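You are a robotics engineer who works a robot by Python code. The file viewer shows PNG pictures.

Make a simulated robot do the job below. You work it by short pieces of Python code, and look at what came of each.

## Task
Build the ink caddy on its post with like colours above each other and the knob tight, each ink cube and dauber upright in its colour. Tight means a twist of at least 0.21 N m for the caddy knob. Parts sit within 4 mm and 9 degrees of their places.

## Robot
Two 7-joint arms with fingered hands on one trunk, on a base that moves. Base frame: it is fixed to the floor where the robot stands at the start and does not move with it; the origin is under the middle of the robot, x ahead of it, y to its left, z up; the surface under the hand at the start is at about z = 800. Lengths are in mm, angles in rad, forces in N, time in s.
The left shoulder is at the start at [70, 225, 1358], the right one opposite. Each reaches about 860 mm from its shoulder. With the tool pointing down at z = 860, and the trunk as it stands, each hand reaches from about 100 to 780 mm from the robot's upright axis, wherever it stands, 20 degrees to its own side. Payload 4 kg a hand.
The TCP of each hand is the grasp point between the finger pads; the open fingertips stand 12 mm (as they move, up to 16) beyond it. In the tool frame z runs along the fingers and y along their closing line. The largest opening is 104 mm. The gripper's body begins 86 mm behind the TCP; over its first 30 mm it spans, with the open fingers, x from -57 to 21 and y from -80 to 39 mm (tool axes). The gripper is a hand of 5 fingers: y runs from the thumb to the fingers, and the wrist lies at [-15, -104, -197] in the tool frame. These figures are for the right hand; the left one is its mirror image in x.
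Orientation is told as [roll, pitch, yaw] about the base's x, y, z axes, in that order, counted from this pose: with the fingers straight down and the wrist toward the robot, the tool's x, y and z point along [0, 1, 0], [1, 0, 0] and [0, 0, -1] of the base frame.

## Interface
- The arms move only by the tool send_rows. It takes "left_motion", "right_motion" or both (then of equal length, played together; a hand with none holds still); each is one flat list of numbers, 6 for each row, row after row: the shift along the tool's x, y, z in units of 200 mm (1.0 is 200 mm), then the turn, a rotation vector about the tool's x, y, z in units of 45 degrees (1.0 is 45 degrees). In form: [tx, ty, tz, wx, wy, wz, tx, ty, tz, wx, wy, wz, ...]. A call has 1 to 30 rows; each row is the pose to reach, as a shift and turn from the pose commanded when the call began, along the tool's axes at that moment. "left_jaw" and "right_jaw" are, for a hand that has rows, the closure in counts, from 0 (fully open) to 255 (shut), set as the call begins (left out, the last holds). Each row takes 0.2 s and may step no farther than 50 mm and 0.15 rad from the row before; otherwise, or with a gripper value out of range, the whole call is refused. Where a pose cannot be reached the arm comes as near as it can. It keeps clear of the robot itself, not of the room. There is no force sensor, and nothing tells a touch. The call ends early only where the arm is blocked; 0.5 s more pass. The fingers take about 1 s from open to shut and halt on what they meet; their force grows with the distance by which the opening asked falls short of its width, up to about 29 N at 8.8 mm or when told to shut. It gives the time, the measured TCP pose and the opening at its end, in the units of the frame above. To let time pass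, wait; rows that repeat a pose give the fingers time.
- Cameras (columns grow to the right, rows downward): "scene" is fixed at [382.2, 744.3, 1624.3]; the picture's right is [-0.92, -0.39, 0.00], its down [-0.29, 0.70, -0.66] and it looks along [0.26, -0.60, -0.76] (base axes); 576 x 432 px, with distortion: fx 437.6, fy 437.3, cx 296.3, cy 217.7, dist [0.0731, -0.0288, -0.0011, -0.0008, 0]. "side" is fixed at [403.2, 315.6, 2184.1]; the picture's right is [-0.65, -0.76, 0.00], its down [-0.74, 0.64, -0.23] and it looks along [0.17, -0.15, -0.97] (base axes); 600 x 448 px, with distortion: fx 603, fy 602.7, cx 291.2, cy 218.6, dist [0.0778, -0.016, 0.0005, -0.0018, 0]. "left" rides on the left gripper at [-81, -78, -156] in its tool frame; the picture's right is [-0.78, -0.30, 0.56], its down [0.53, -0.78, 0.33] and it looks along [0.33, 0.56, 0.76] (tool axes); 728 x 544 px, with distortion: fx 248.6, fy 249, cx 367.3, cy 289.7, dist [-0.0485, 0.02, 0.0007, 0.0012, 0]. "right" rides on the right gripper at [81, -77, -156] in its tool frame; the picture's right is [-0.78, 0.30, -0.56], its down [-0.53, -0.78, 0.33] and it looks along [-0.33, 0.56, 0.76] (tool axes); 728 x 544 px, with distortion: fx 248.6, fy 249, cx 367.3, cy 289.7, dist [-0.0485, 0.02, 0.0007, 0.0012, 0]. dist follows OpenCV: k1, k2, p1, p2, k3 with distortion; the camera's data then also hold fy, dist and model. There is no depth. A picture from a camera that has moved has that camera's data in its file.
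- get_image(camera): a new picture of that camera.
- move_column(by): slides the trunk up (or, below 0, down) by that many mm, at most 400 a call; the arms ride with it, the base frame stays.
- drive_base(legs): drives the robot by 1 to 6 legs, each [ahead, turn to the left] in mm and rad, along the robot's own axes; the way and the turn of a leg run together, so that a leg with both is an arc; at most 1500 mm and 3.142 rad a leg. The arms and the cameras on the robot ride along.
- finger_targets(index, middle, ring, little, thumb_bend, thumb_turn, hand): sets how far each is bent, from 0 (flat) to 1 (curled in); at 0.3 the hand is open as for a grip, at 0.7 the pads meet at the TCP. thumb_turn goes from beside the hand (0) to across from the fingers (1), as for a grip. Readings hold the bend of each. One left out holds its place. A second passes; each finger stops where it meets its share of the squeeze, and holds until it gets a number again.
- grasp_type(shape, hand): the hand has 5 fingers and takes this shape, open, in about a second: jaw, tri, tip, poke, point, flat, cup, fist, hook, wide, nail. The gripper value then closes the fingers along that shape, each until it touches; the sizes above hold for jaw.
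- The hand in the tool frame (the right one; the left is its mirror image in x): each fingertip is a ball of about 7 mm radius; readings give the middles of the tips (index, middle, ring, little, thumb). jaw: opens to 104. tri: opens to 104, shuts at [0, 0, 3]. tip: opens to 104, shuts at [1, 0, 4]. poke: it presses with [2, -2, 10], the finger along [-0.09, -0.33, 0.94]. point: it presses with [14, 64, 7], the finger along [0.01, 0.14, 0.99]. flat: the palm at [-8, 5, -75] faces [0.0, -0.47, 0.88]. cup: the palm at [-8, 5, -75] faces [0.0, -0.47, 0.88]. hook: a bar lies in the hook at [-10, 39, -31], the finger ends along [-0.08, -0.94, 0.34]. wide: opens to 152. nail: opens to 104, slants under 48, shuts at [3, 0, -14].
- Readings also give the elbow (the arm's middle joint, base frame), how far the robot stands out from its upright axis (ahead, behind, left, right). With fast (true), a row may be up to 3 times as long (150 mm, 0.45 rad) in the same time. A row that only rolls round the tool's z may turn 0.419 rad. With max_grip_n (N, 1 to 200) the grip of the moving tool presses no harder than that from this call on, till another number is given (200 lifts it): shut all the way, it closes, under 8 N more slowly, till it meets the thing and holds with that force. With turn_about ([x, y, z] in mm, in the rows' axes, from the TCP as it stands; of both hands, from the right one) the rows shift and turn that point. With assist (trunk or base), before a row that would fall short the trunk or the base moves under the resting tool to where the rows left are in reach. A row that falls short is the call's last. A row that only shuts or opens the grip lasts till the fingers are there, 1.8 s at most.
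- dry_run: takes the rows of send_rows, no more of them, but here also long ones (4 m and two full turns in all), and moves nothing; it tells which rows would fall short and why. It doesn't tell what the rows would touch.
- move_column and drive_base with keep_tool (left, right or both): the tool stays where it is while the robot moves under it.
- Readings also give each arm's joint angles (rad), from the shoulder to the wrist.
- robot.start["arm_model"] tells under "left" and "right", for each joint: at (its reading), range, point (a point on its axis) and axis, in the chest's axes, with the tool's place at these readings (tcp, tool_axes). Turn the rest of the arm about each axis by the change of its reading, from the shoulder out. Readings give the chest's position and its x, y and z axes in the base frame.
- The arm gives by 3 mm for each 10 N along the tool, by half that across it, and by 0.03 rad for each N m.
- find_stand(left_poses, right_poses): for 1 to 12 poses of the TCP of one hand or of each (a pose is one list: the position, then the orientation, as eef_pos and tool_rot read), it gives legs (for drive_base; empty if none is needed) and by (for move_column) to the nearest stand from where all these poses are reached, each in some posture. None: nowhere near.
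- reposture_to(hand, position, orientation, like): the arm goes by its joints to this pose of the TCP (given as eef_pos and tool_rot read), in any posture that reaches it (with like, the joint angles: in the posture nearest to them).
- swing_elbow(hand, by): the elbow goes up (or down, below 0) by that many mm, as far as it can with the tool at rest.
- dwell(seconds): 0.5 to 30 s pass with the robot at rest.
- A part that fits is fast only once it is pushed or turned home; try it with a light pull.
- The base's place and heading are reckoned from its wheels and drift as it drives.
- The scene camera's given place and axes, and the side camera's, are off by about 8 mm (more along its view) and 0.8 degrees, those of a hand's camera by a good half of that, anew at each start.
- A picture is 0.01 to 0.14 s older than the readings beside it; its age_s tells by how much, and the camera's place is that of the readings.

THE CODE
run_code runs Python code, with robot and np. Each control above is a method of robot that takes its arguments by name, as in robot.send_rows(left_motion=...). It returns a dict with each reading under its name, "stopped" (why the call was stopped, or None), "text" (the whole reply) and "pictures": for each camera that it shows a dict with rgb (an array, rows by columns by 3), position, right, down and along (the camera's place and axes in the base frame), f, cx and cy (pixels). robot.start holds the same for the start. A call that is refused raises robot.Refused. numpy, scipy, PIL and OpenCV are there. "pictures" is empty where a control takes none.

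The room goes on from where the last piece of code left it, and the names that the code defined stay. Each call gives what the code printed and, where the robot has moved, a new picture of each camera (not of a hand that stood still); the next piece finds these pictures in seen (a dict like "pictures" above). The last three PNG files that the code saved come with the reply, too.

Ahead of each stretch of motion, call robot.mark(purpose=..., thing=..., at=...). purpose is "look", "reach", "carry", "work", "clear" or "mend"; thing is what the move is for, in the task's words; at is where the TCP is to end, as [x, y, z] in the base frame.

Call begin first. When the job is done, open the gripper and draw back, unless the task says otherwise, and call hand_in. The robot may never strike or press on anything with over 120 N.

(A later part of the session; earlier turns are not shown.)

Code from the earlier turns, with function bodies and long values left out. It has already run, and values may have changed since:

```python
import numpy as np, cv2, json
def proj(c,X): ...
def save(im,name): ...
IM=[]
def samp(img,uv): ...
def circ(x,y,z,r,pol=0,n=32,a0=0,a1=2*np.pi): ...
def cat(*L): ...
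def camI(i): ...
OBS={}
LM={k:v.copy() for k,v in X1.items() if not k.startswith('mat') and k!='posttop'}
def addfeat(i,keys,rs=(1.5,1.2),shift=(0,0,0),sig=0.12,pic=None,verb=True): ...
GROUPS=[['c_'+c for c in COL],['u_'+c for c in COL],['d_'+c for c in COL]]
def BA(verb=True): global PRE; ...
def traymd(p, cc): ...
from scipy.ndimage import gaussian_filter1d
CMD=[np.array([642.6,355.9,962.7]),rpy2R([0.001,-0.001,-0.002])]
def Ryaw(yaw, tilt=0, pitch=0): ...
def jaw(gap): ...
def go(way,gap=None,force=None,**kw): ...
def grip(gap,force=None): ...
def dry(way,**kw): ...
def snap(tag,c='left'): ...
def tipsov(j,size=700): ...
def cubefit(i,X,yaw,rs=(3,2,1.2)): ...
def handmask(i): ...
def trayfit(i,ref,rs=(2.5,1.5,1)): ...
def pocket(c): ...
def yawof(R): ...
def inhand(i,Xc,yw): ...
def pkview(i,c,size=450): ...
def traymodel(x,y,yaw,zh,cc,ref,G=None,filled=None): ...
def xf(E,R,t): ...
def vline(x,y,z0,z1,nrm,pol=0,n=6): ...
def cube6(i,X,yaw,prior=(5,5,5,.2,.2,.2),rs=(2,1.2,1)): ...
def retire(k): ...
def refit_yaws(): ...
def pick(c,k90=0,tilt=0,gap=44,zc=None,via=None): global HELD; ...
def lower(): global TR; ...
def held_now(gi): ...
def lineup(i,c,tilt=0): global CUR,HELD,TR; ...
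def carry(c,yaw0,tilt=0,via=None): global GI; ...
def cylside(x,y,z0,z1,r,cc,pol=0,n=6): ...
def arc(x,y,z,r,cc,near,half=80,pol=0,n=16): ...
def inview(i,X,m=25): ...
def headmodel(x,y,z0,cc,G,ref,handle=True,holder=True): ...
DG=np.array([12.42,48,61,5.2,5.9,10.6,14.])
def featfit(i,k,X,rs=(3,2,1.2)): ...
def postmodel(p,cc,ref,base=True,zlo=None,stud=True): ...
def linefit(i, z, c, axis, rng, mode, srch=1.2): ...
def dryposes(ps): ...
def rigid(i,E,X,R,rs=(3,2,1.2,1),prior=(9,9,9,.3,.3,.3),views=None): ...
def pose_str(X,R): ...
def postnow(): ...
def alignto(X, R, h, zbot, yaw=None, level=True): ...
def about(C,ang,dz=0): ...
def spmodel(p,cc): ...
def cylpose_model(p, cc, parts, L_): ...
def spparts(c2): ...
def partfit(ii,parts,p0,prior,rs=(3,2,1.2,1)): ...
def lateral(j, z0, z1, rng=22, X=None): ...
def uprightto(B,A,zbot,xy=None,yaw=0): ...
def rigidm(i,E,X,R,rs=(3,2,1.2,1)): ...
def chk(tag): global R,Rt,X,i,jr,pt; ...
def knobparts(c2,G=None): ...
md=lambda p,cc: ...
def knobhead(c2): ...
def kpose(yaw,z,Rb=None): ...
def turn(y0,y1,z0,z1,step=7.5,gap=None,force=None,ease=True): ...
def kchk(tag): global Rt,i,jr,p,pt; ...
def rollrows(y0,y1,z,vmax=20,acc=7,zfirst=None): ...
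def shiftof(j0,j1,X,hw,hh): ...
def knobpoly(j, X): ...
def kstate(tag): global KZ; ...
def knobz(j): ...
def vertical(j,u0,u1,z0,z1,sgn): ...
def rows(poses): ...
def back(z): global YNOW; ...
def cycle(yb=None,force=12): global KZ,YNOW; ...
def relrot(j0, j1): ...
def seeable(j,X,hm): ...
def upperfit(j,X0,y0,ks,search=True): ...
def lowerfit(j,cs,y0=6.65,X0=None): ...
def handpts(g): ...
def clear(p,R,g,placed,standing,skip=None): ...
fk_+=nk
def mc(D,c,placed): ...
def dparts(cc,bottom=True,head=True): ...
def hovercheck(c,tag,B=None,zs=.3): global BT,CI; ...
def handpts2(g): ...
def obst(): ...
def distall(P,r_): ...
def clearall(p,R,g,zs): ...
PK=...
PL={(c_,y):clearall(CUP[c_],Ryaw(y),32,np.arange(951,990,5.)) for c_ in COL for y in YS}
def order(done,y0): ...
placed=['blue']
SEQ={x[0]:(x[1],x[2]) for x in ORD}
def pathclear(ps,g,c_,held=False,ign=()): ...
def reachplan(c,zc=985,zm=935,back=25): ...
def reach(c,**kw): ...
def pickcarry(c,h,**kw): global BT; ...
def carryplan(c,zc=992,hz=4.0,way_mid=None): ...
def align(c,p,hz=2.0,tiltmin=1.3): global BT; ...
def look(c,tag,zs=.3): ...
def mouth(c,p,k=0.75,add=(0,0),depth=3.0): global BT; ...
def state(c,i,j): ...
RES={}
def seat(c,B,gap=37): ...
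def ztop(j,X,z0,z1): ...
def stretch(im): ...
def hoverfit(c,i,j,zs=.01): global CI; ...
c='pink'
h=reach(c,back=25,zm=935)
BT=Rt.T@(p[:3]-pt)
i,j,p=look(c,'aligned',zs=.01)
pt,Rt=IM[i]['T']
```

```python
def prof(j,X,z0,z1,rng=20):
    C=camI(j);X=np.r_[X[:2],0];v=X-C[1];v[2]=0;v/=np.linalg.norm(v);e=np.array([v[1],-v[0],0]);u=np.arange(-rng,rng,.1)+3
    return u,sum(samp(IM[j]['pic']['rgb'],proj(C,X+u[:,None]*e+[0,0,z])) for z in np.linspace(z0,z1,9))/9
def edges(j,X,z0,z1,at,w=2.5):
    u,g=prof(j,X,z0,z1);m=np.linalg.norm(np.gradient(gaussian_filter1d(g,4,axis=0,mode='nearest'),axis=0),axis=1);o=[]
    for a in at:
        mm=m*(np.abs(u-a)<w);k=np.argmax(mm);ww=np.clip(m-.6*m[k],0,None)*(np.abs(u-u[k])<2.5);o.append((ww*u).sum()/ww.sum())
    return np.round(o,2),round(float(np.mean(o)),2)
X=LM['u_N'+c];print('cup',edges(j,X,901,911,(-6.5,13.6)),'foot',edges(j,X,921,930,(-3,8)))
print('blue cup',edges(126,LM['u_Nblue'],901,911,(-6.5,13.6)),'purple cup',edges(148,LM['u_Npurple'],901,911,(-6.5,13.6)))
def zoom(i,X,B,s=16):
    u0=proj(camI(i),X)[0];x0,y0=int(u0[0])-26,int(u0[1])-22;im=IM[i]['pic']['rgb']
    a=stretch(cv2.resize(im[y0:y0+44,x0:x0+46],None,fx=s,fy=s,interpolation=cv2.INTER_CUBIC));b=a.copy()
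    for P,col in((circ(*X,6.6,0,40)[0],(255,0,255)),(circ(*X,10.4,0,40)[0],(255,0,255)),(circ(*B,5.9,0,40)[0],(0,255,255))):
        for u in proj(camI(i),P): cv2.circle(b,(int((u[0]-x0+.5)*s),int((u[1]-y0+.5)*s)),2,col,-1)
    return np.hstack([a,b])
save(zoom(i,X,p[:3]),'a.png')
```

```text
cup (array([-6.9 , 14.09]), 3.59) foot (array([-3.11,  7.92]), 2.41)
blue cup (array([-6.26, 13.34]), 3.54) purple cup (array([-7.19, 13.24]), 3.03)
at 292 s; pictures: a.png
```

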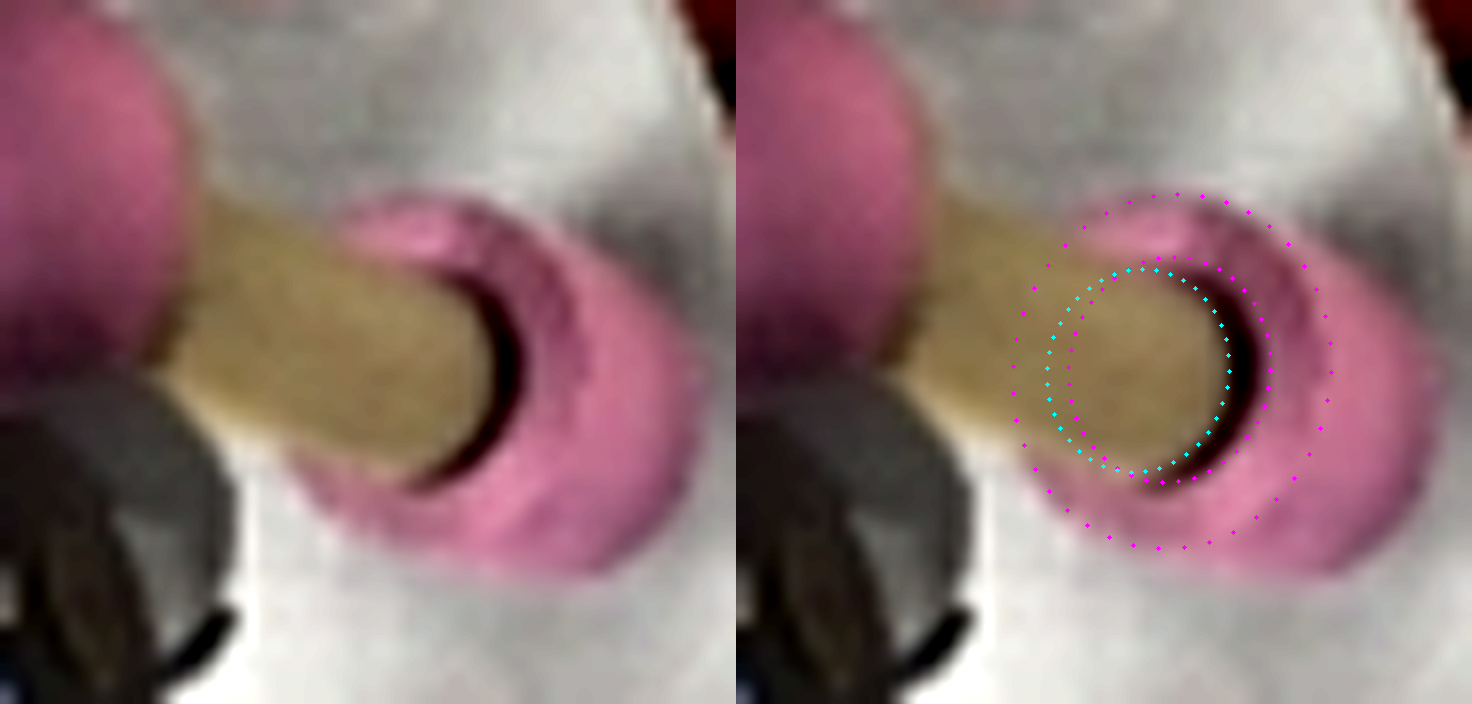

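```python
B=mouth(c,p,k=0,add=(.1,-.5),depth=2.8)
```

```text
t 292.7 n 3 cmd [ 598.76 -114.48  965.19] err [-1.26  1.28 -0.59] [ 2.  3. -2.] gap 17.3 elbow [561.5, 257.3, 1191.4] chestz 1279.5 
arm err [-0.78  0.8  -0.1 ] bottom by grip [ 1.31  0.1  -4.34] head shift in hand [-0.65 -0.1   0.  ] 0.7 head off cup [ 1.1  -0.33]
at 293 s; pictures: scene, left, side, a.png
```

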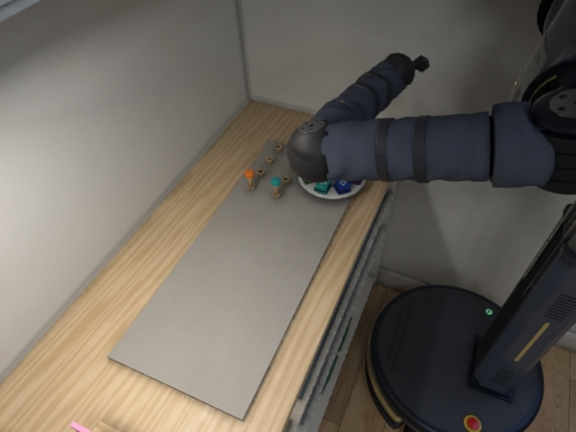

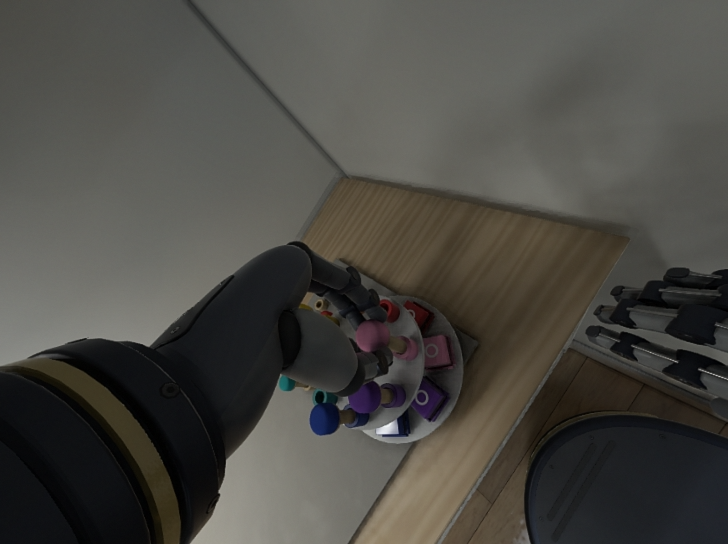

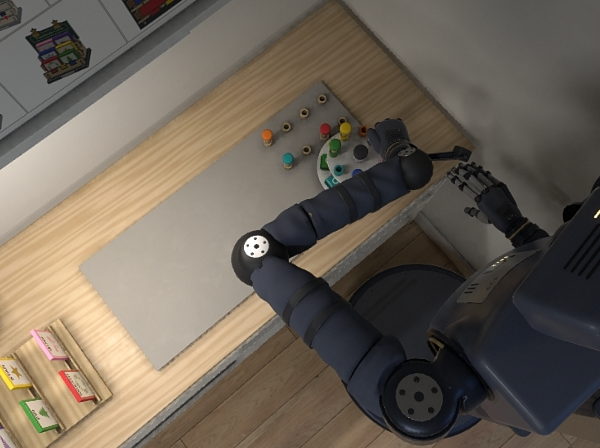

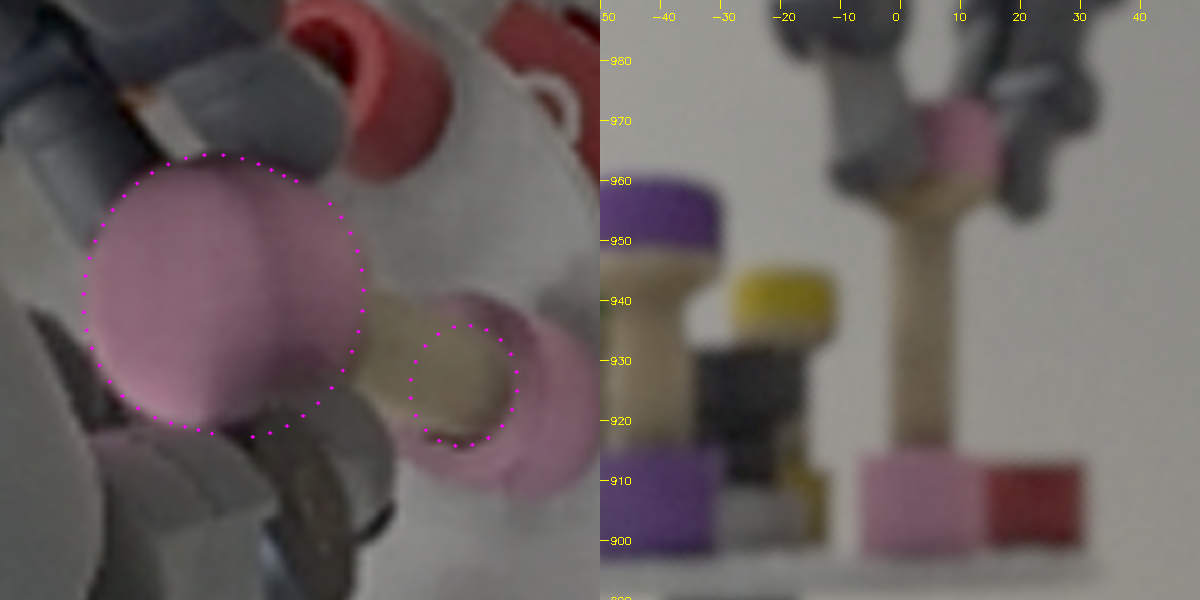

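```python
j=len(IM)-1;zb=ztop(j,LM['u_N'+c],966,982)-64.3;print(zb)
seat(c,np.r_[LM['u_N'+c][:2]+[.6,-.3],909.0],gap=35);print(ztop(len(IM)-1,LM['u_N'+c],950,966)-64.3)
for bk in(10,30,50): reachplan('orange',back=bk,zm=935,zc=988)
```

```text
909.1276952039559
t 293.8 n 5 cmd [ 598.4  -114.3   949.89] err [-1.7   0.9   2.21] [-1.  2. -2.] gap 17.3 elbow [560.2, 255.3, 1189.5] chestz 1279.3 
arm err [-1.54  0.63  2.01] bottom by grip [  0.19  -0.07 -17.53] head shift in hand [-0.11  0.09  0.  ] 0.78 head off cup [0.41 0.03]
t 295.3 n 1 cmd [ 598.4  -114.3   949.89] err [-1.1   0.7   0.81] [-1.  2. -2.] gap 35.4 elbow [560.2, 255.3, 1189.5] chestz 1279.3 
stands [ 597.81 -112.63  894.96] (0.85, 0.13) tilt [-0.87 -0.35]
894.5758874396271
rows 15 clear (11.2, 'head purple', 0, array([ 598., -114.,  957.]))
rows 15 clear (11.2, 'head purple', 0, array([ 598., -114.,  957.]))
rows 14 clear (11.2, 'head purple', 0, array([ 598., -114.,  958.]))
at 295 s; pictures: scene, left, side, a.png
```

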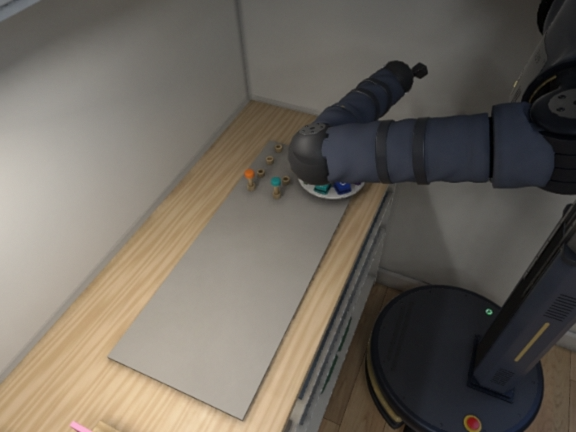

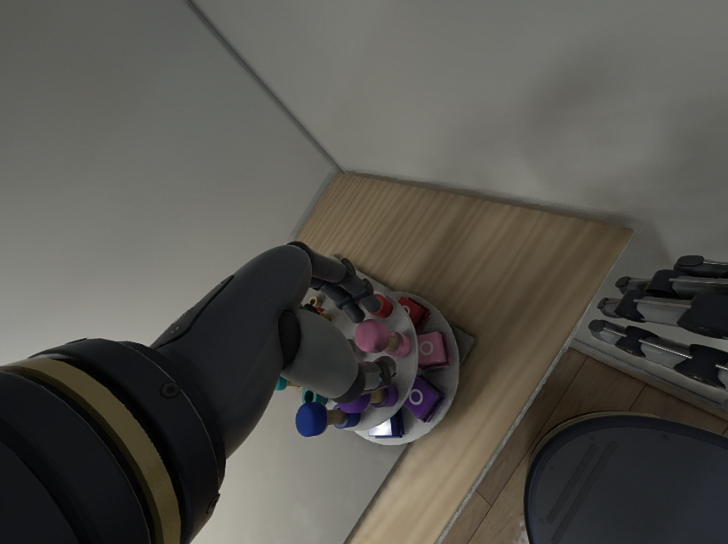

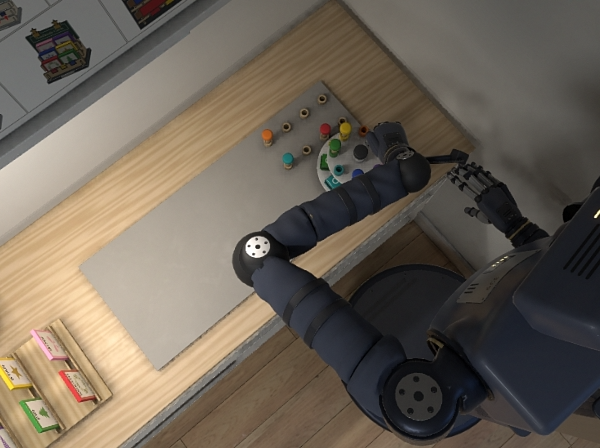

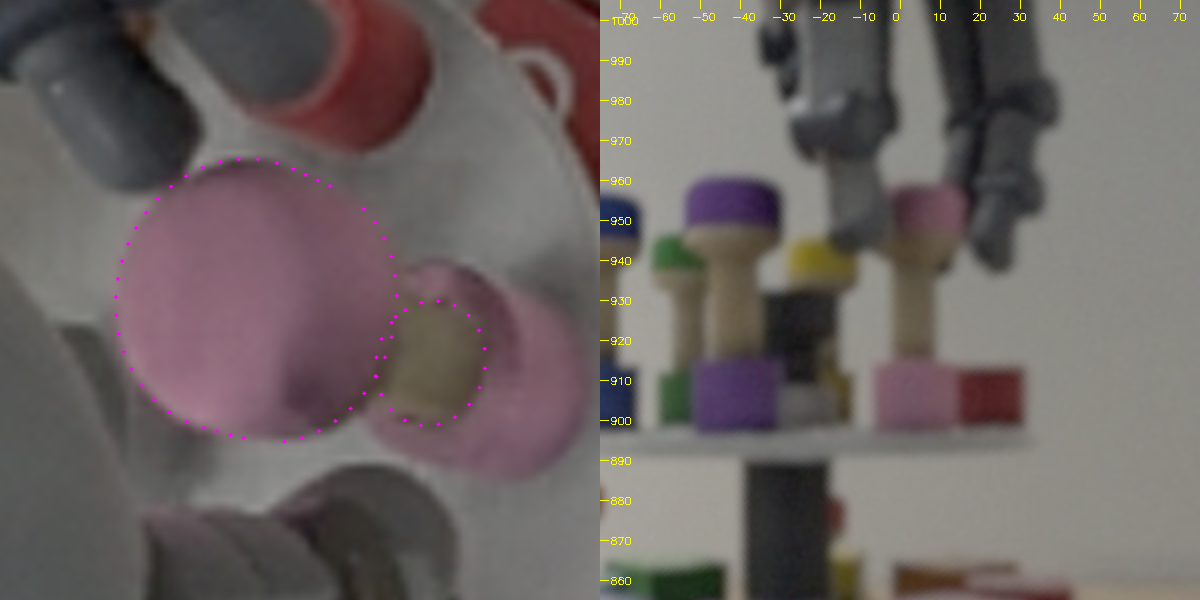

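```python
rel={m['tag'].split()[0]:k for k,m in enumerate(IM) if m['cam']=='left' and k>119 and m['tag'].endswith('released')};print(rel)
RES['blue']=np.r_[606.06,-30.59,894.62,np.radians([-.31,.42])];GP=[];GROUPS.append(GP)
def addplaced(cc):
    r_=RES[cc];k='d_P'+cc;LM[k]=np.r_[r_[:2]+54*r_[3:],894.6+54];GP.append(k);fk_.append(k)
    for n in range(rel[cc],len(IM)):
        if IM[n]['cam']=='left': addfeat(n,[k],rs=(2,1.2),verb=False,sig=.15)
    print(k,[n for n,kk in OBS if kk==k])
for cc in placed: addplaced(cc)
BA()
for k in GP: print(k,LM[k],LM[k][:2]-LM['u_N'+k[3:]][:2])
assert all(abs(LM[k][2]-948.6)<1.5 for k in GP)
c='orange';h=reach(c,back=40,zm=935,zc=988)
```

```text
{'blue': 131, 'green': 143, 'purple': 155, 'yellow': 167, 'pink': 179}
d_Pblue [135, 137, 139, 143, 159, 161, 163, 165, 167, 173, 177, 179]
d_Pgreen []
d_Ppurple [155, 159, 161, 163, 165, 167]
d_Pyellow []
d_Ppink [179]
chi2 907 dof 1326 pre [-0.44 -0.53 -1.56] left mount [ -78.75  -78.54 -155.71] [-0.89  2.99  0.05 -4.96 -3.93 -5.06] sd [0.37 0.24 0.51 0.33 0.37 0.34]
pose devs {167: [-0.7, -0.1, -0.2, 0.1, 0.3, -1.0], 169: [-0.2, -0.2, -0.1, 0.0, -0.1, -0.8], 173: [-0.3, -0.5, -0.5, -0.2, 0.0, 0.1], 175: [0.6, -1.1, -0.2, -0.3, -0.1, -0.5], 177: [-0.2, -0.2, -0.4, -0.2, 0.3, 0.0], 179: [0.2, 0.0, 0.2, 0.1, -0.0, -0.1]}
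d_Pblue [605.2  -30.42 949.  ] [-0.57  0.28]
d_Pgreen [687.08 -39.17 948.6 ] [-0.58 -0.44]
d_Ppurple [584.26 -69.88 949.  ] [-0.51  0.08]
d_Pyellow [699.56 -81.26 948.6 ] [-0.78 -0.01]
d_Ppink [ 597.43 -112.87  949.  ] [-0.37 -0.3 ]
rows 15 clear (11.2, 'head purple', 0, array([ 598., -114.,  957.]))
every row is in reach

t 298.8 n 15 cmd [829.02  37.44 864.6 ] err [-1.42 -0.34 -0.9 ] [ 2.  7. -6.] gap 38.2 elbow [544.9, 312.8, 1171.6] chestz 1279.1 
181 d_red(-0.1,-0.2) d_teal(-0.5,-0.4)
head in tool [ 0.59 -0.51  2.68] 0.87 0.13 moved [-0.15 -0.23] tool [828.    37.2  863.88] arm err [-1.03 -0.24 -0.72] joints [1.229, 0.337, -1.682, 1.093, 1.262, -0.592, 0.183]
at 299 s; pictures: scene, left, side, a.png
```

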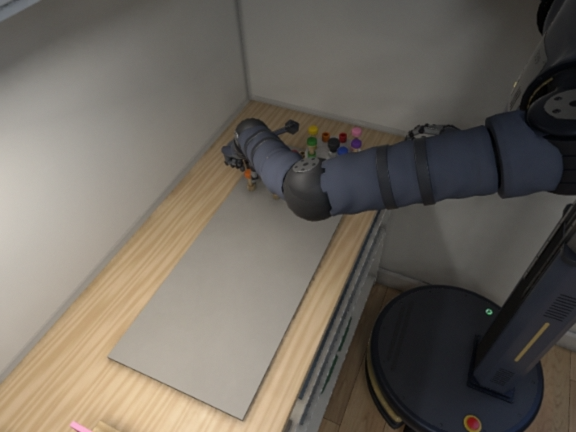

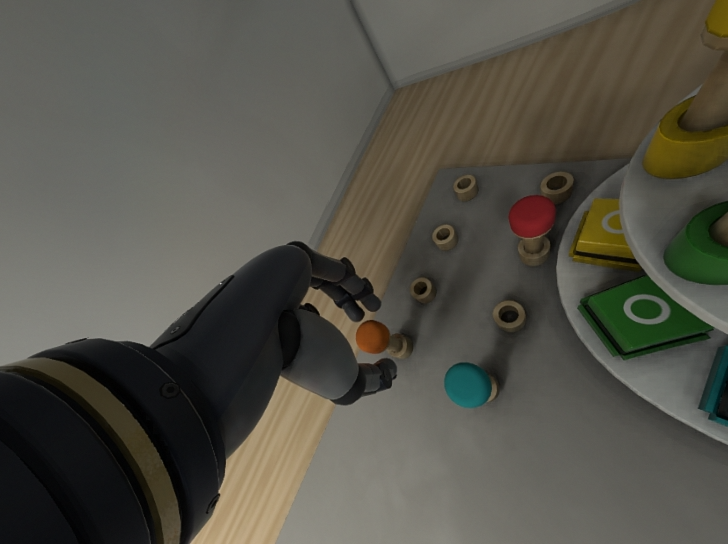

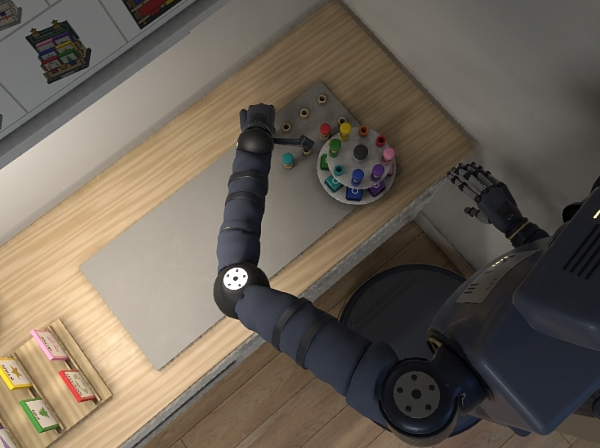

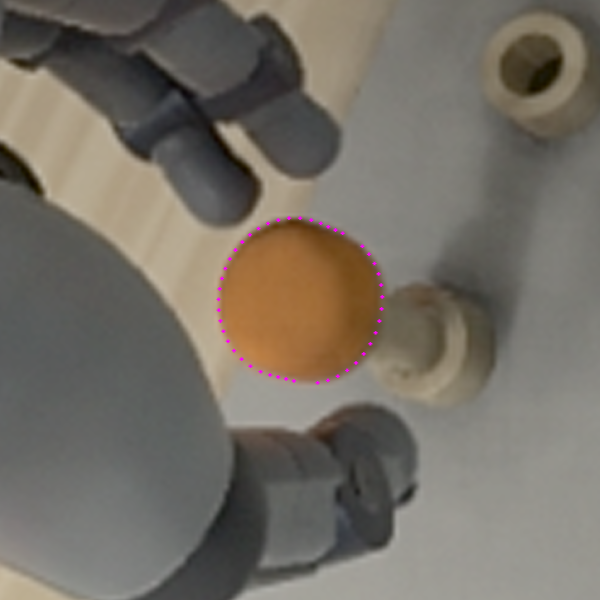

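```python
E0=np.array([-1.0,0.2,0.5]);i,j,p=pickcarry(c,h,zc=990,hz=3.5,way_mid=[(np.array([738,-116,990.]),Ryaw(-40))])
```

```text
rows 15 first steps [2.0, 7.0, 14.5, 35.5] clear (18.2, 'head yellow', 11, array([ 690., -120.,  990.]))
every row is in reach

t 300.1 n 1 cmd [829.02  37.44 864.6 ] err [-1.32 -0.04 -0.6 ] [ 0.  5. -6.] gap 16.2 elbow [543.2, 311.9, 1171.8] chestz 1279.1 
t 303.6 n 15 cmd [ 680.32 -120.82  971.95] err [-0.72  1.12  0.25] [ 1.  2. -5.] gap 15.4 elbow [566.0, 262.6, 1221.5] chestz 1279.2 
183 u_Nred(0.3,0.5) u_Nteal(-0.1,0.9) d_Pgreen(0.7,1.3) d_Ppurple(0.0,0.8) d_Ppink(-0.3,0.6)
bottom [ 677.65 -119.32  915.13] tilt [ 2.38 -1.03] (0.78, 0.17) in tool [-0.65 -2.38 56.88] off [-1.87  1.07  3.05] arm err [-0.37  0.37  0.05]
cup in this picture [0.23 0.34] 0.94 off [-2.1   0.73]
right -3.86 16.42 pred -0.5 bottom z by right 914.7
at 304 s; pictures: scene, left, side, a.png
```

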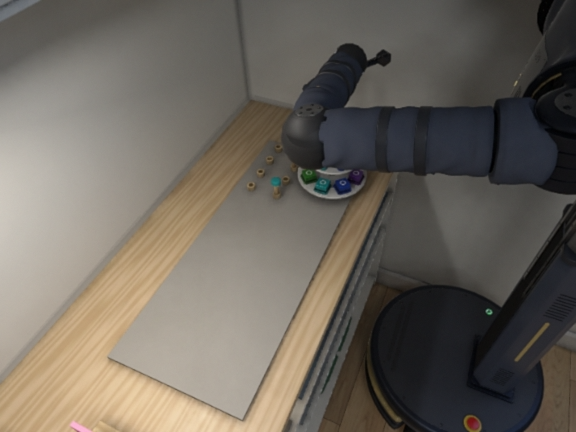

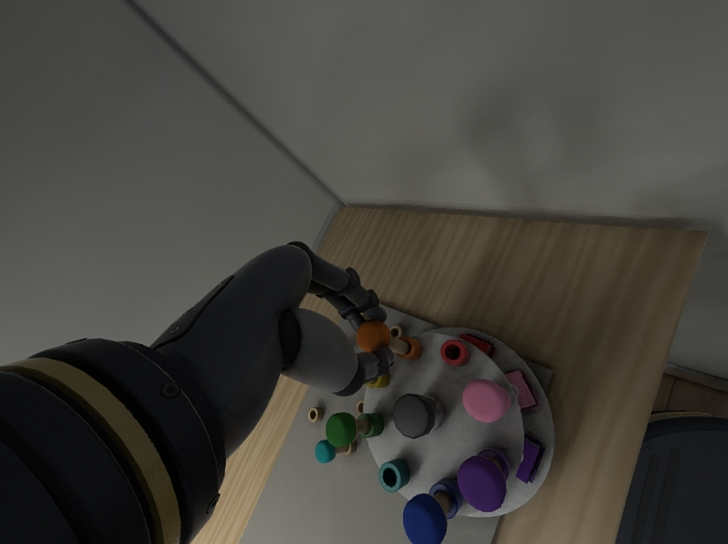

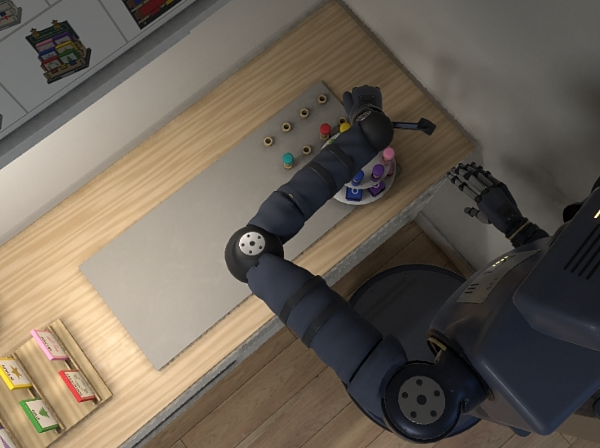

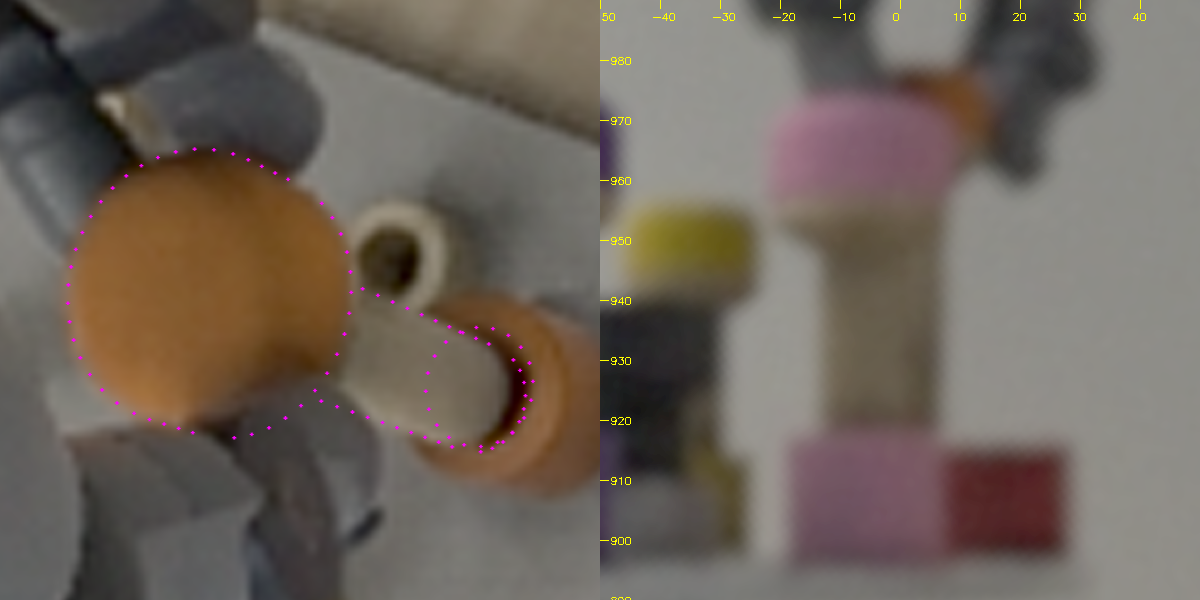

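```python
def dparts(cc,bottom=True,head=True):
    v=cc[1]-[0,0,30];el=np.arctan2(v[2],np.linalg.norm(v[:2]));top=min(44,46-11*np.tan(el));E=[]
    if head: E.append(headmodel(0,0,0,cc,DG,np.zeros(3),False,False))
    if bottom: E+=[cylside(0,0,2,top,DG[4],cc,n=10),arc(0,0,0,DG[4],cc,True,70,pol=-1,n=14)]
    return cat(*E)
p=hoverfit(c,i,j);save(zoom(i,LM['u_N'+c],p[:3]),'b.png')
```

```text
bottom [ 680.2  -119.21  915.13] tilt [-0.48 -1.18] (0.78, 0.15) in tool [ 1.09 -0.51 56.88] off [0.68 1.18 3.04] arm err [-0.37  0.37  0.05]
cup in this picture [0.23 0.34] 0.94 off [0.46 0.84]
right -3.86 16.42 pred -0.52 bottom z by right 914.7
at 304 s; pictures: a.png, b.png
```

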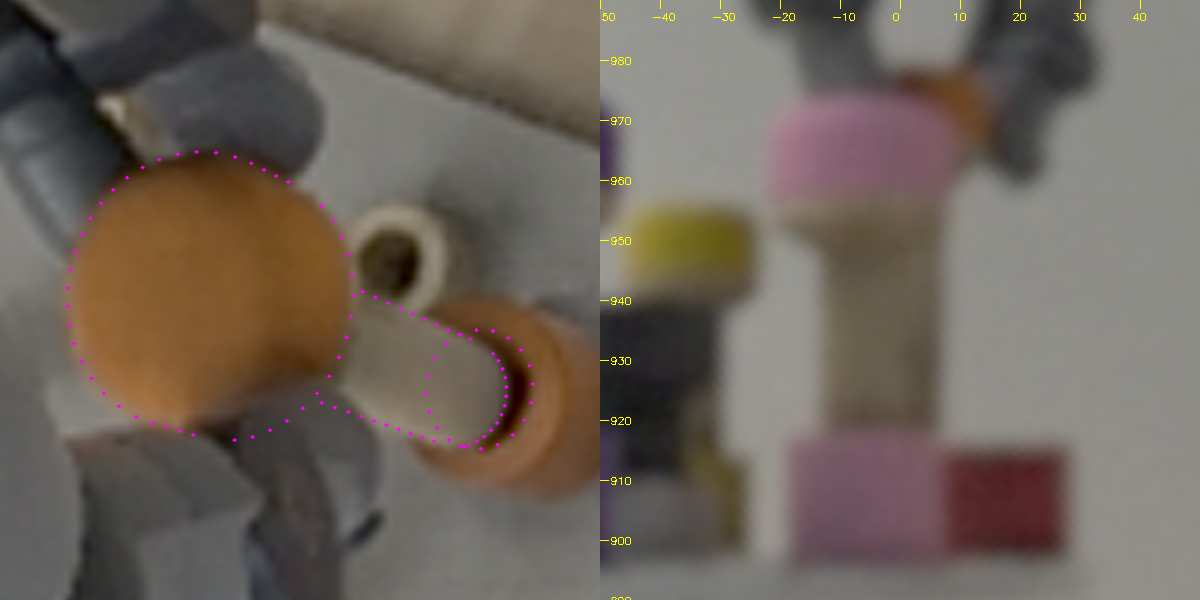

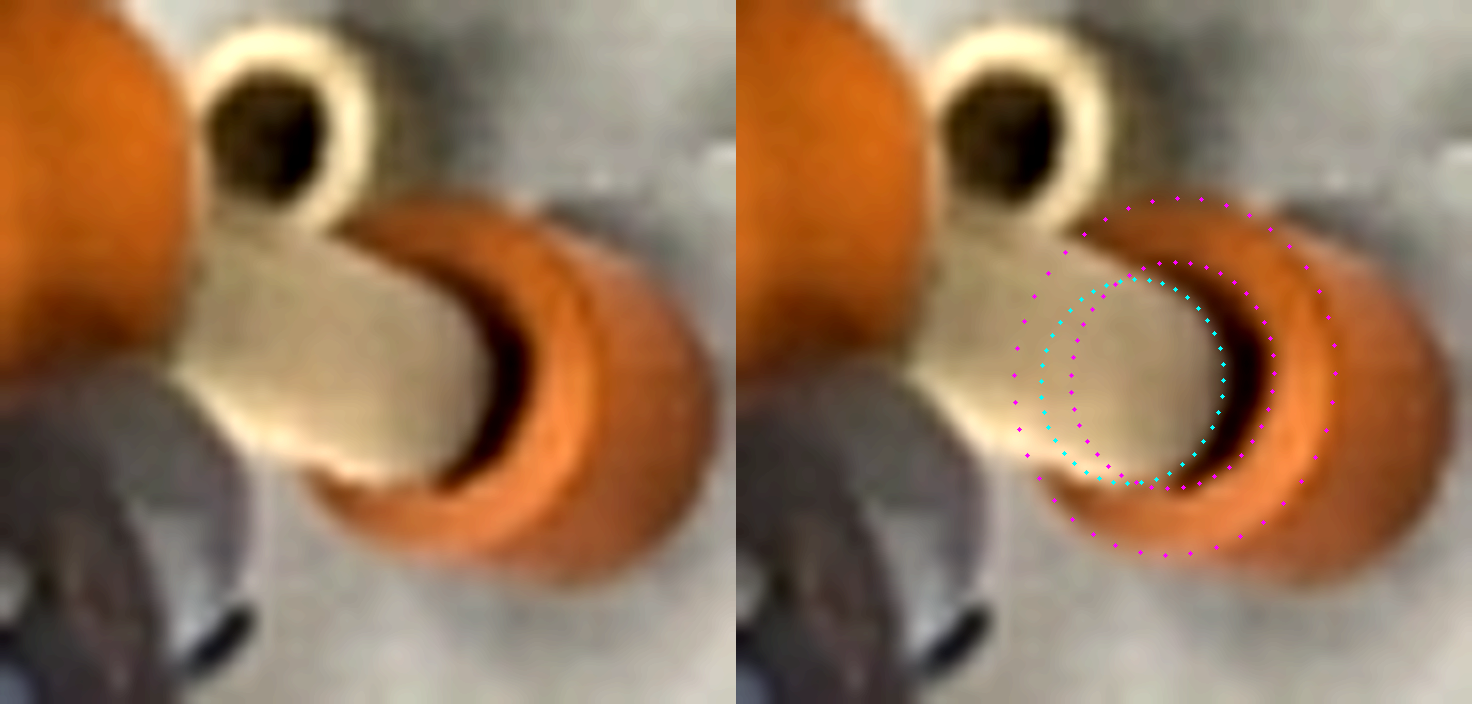

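```python
B=mouth(c,p,k=0,add=(-.3,-.85),depth=2.8);print(ztop(len(IM)-1,LM['u_N'+c],966,982)-64.3)
```

```text
t 304.4 n 3 cmd [ 680.02 -121.67  966.11] err [-1.52  1.47  1.49] [-0.  3. -5.] gap 15.2 elbow [564.7, 259.9, 1218.6] chestz 1279.1 
arm err [-0.68  0.32  1.29] bottom by grip [ 0.01  0.2  -1.57] head shift in hand [ 0.32 -0.13 -0.  ] 0.72 head off cup [-0.28 -0.54]
910.7025826657631
at 304 s; pictures: scene, left, side, a.png
```

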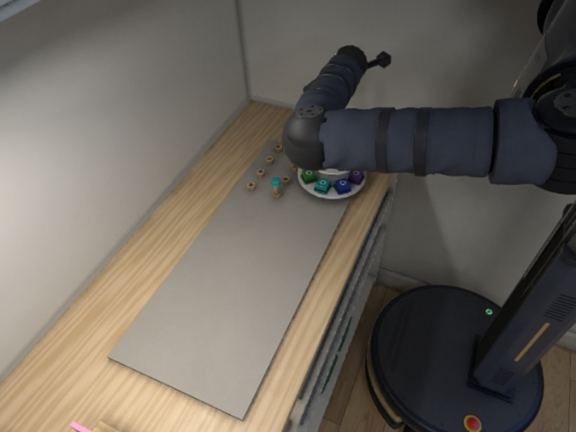

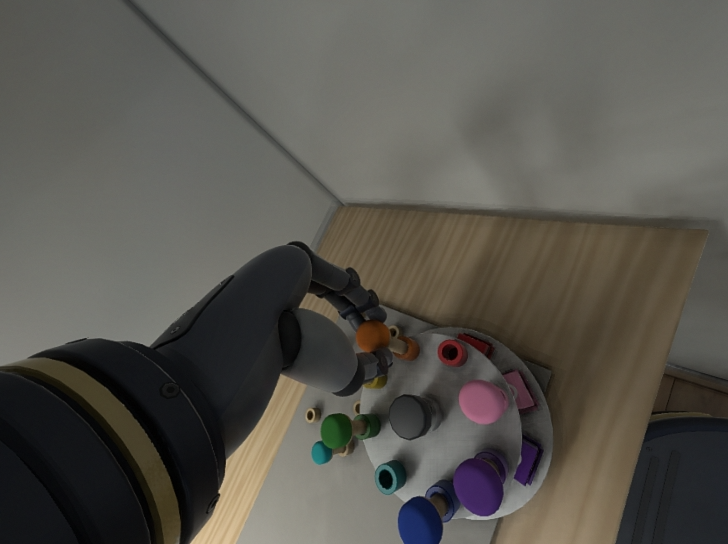

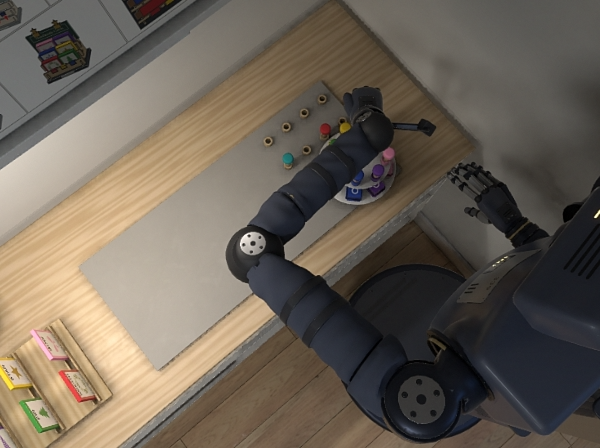

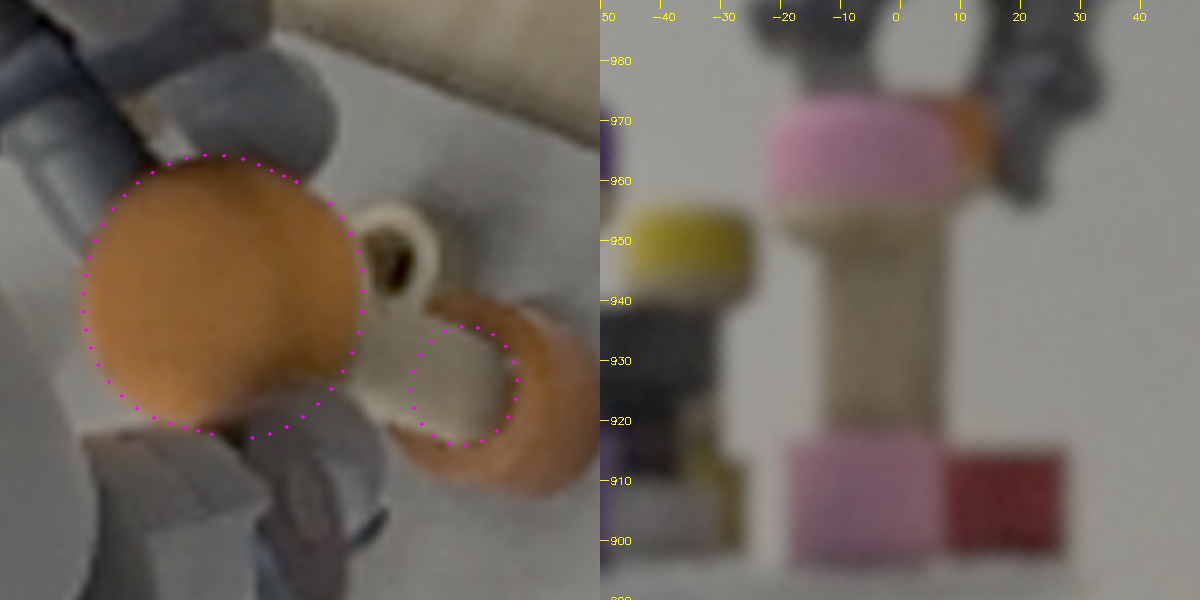

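```python
seat(c,B-[0,0,.6],gap=36);addplaced(c)
for y in(-70,-80,-90):
    SEQ['red']=(y,-80);reachplan('red',back=0,zm=950,zc=988);print(y,{k:round(float(v),1) for k,v in PK['red',y].items() if v<25})
```

```text
t 305.9 n 5 cmd [ 680.01 -121.79  949.89] err [-2.61  0.89  1.71] [ 0. -0. -5.] gap 14.9 elbow [566.5, 260.8, 1209.6] chestz 1279.2 
arm err [-1.23  1.04  1.86] bottom by grip [ -0.42   0.79 -17.21] head shift in hand [0.47 0.02 0.  ] 0.76 head off cup [-0.62  0.09]
t 307.4 n 1 cmd [ 680.01 -121.79  949.89] err [-2.31 -0.01 -0.49] [-0.  3. -5.] gap 34.9 elbow [566.5, 260.8, 1209.6] chestz 1279.1 
stands [ 679.63 -120.47  894.5 ] (0.89, 0.11) tilt [0.04 0.43]
Traceback (most recent call last):
  File "code126", line 1, in <module>
    seat(c,B-[0,0,.6],gap=36);addplaced(c)
                              ~~~~~~~~~^^^
  File "code122", line 5, in addplaced
    for n in range(rel[cc],len(IM)):
                   ~~~^^^^
KeyError: 'orange'
at 307 s; pictures: scene, left, side, a.png
```

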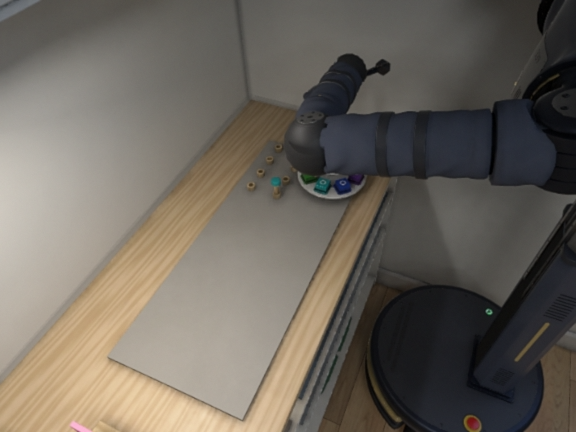

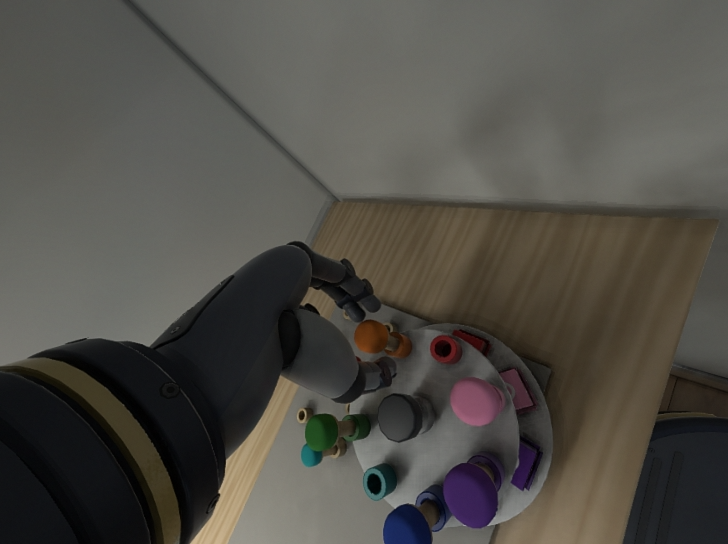

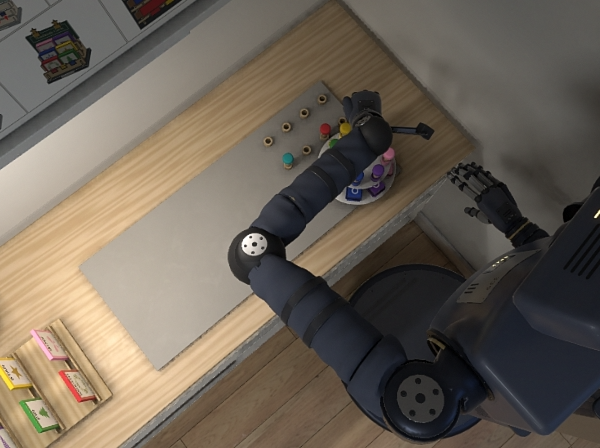

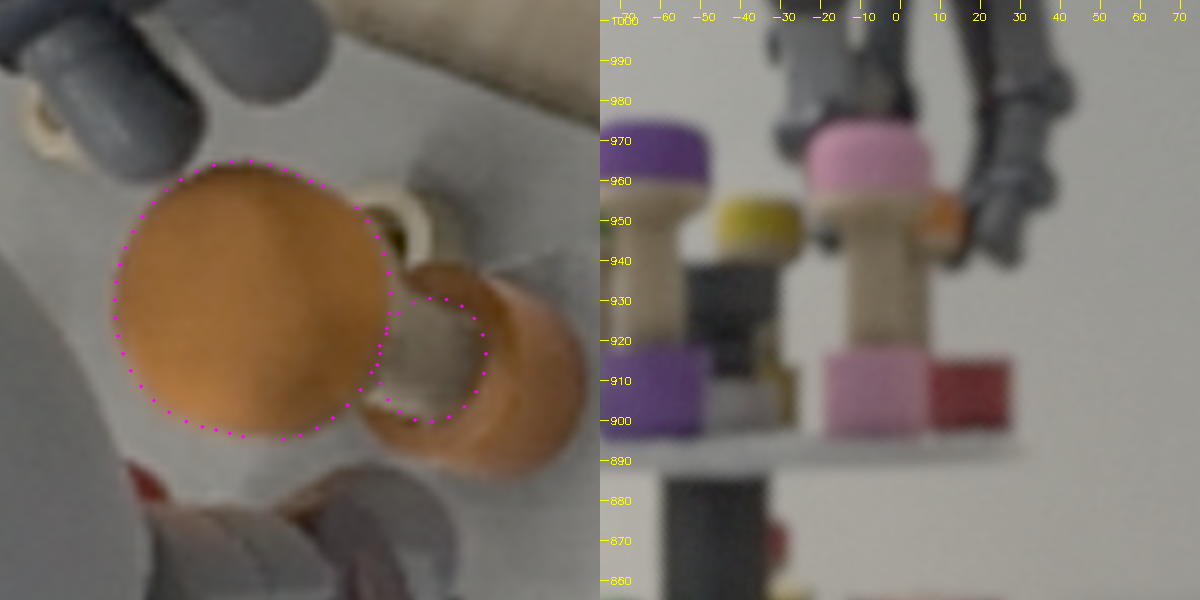

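```python
rel['orange']=max(k for k,m in enumerate(IM) if m['cam']=='left');addfeat(rel['orange'],['d_Porange'],rs=(2,1.2),sig=.15)
for y in(-80,-90,-100):
    SEQ['red']=(y,-85);ps,T,R=reachplan('red',back=-4,zm=950,zc=988);print(y,{k:round(float(v),1) for k,v in PK['red',y].items() if v<25});dryposes(ps)
for y in(-80,-90,-100): print(y,mc(PL['red',y],'red',set(placed)),mc(PL['teal',y],'teal',set(placed+['red'])))
```

```text
189 
rows 13 clear (8.9, 'low', 12, array([751., -73., 865.]))
-80 {'low': 8.7, 'd red': 6.3, 'cup yellow': 24.3, 'head yellow': 13.3, 'd yellow': 6.7, 'head green': 18.0, 'd purple': 1.9}
every row is in reach

rows 14 clear (5.2, 'low', 13, array([751., -73., 865.]))
-90 {'tray': 23.4, 'low': 4.7, 'd red': 6.3, 'cup yellow': 24.0, 'head yellow': 12.9, 'd yellow': 5.5, 'head green': 24.0, 'd purple': 3.6}
every row is in reach

rows 15 clear (1.7, 'low', 14, array([751., -73., 865.]))
-100 {'tray': 18.8, 'low': 1.5, 'd red': 6.3, 'cup yellow': 21.9, 'head yellow': 10.9, 'd yellow': 6.3, 'd purple': 2.1}
every row is in reach

-80 (np.float64(13.942181102384739), 'head pink') (np.float64(5.868473925529059), 'head green')
-90 (np.float64(15.018243226807964), 'knob') (np.float64(10.181396932235245), 'head green')
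-100 (np.float64(14.936192495664546), 'knob') (np.float64(11.83726467657571), 'head blue')
at 307 s; pictures: scene, side
```

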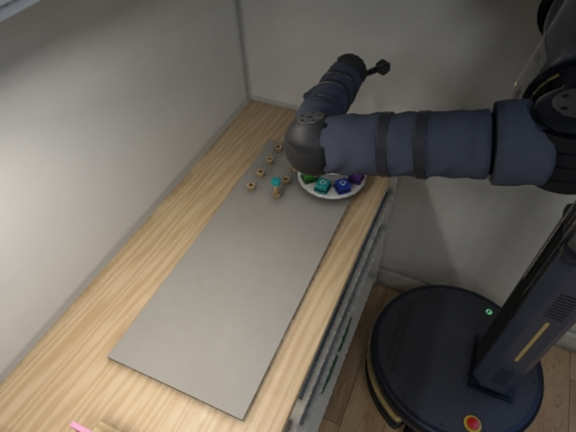

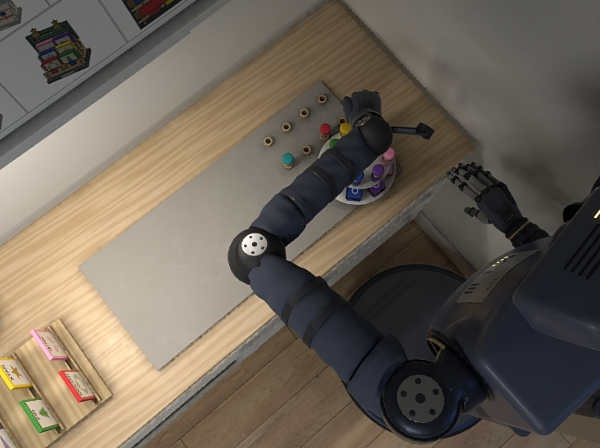

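```python
c='red';SEQ[c]=(-86,-85);EP=np.array([-1.0,0.1,0.0]);h=reach(c,back=-4,zm=950,zc=988)
```

```text
rows 14 clear (7.4, 'low', 13, array([752., -73., 865.]))
every row is in reach

t 310.6 n 14 cmd [751.77 -73.41 864.8 ] err [-2.67  0.11  1.8 ] [-2.  4. -2.] gap 36.2 elbow [547.3, 244.3, 1148.5] chestz 1277.9 
191 u_Nred(-0.6,0.0) u_Nteal(-0.9,-0.1) d_Pgreen(-0.9,-0.1) d_Porange(-1.2,-0.7)
head in tool [0.4  0.01 4.96] 1.0 0.12 moved [ 0.17 -0.12] tool [750.7  -72.62 866.16] arm err [-1.07  0.79  1.36] joints [1.164, 0.129, -1.548, 0.944, 1.772, -0.84, -0.902]
at 311 s; pictures: scene, left, side, a.png
```

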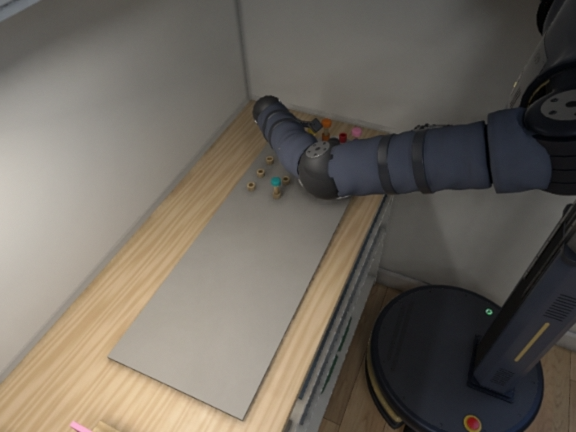

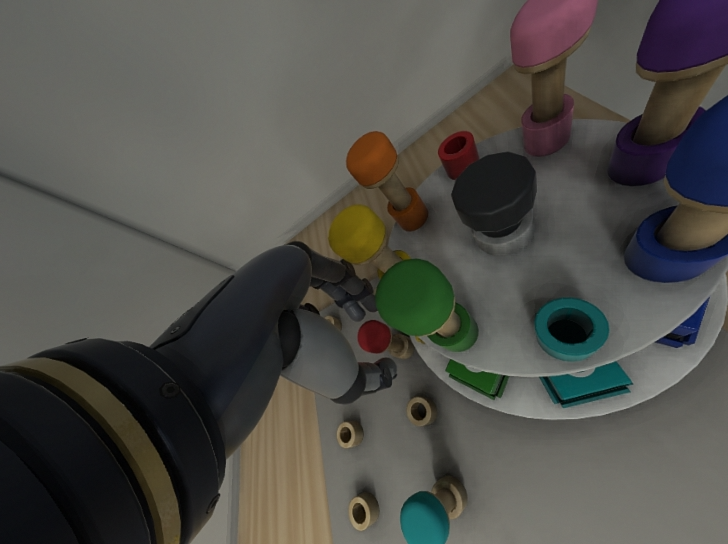

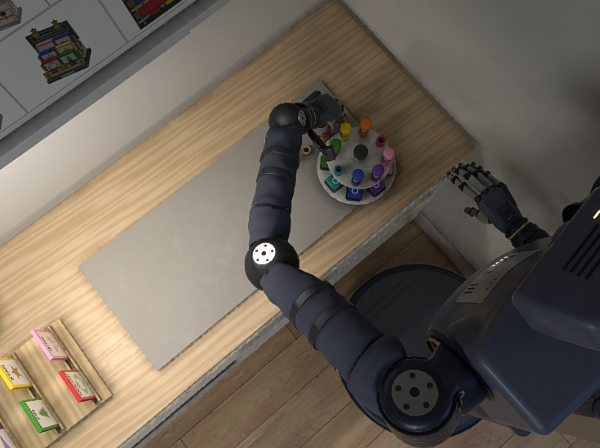

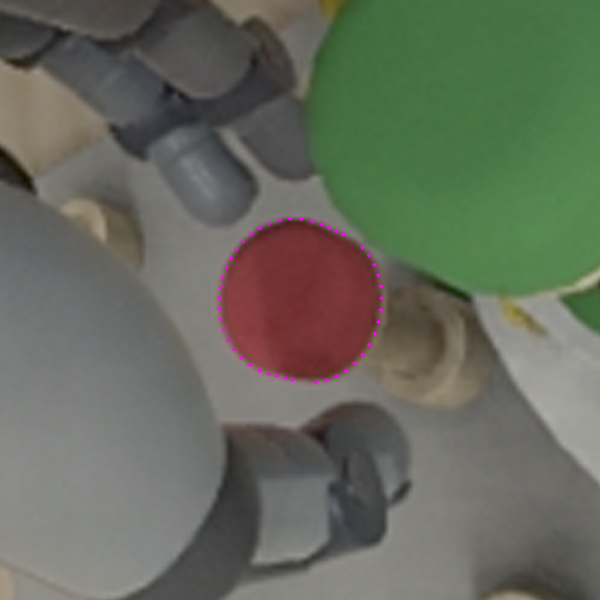

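```python
E0=np.array([-0.8,0.4,0.5]);i,j,p=pickcarry(c,h,zc=1030,hz=3.8)
```

```text
rows 14 first steps [2.0, 7.0, 14.8, 36.5] clear (5.9, 'low', 0, array([752., -73., 867.]))
every row is in reach

t 311.9 n 1 cmd [751.77 -73.41 864.8 ] err [-2.67  0.41  1.9 ] [-2.  4. -2.] gap 14.5 elbow [547.3, 244.3, 1148.5] chestz 1277.9 
Traceback (most recent call last):
  File "code129", line 1, in <module>
    E0=np.array([-0.8,0.4,0.5]);i,j,p=pickcarry(c,h,zc=1030,hz=3.8)
                                      ~~~~~~~~~^^^^^^^^^^^^^^^^^^^^
AssertionError
at 312 s; pictures: scene, left, side
```

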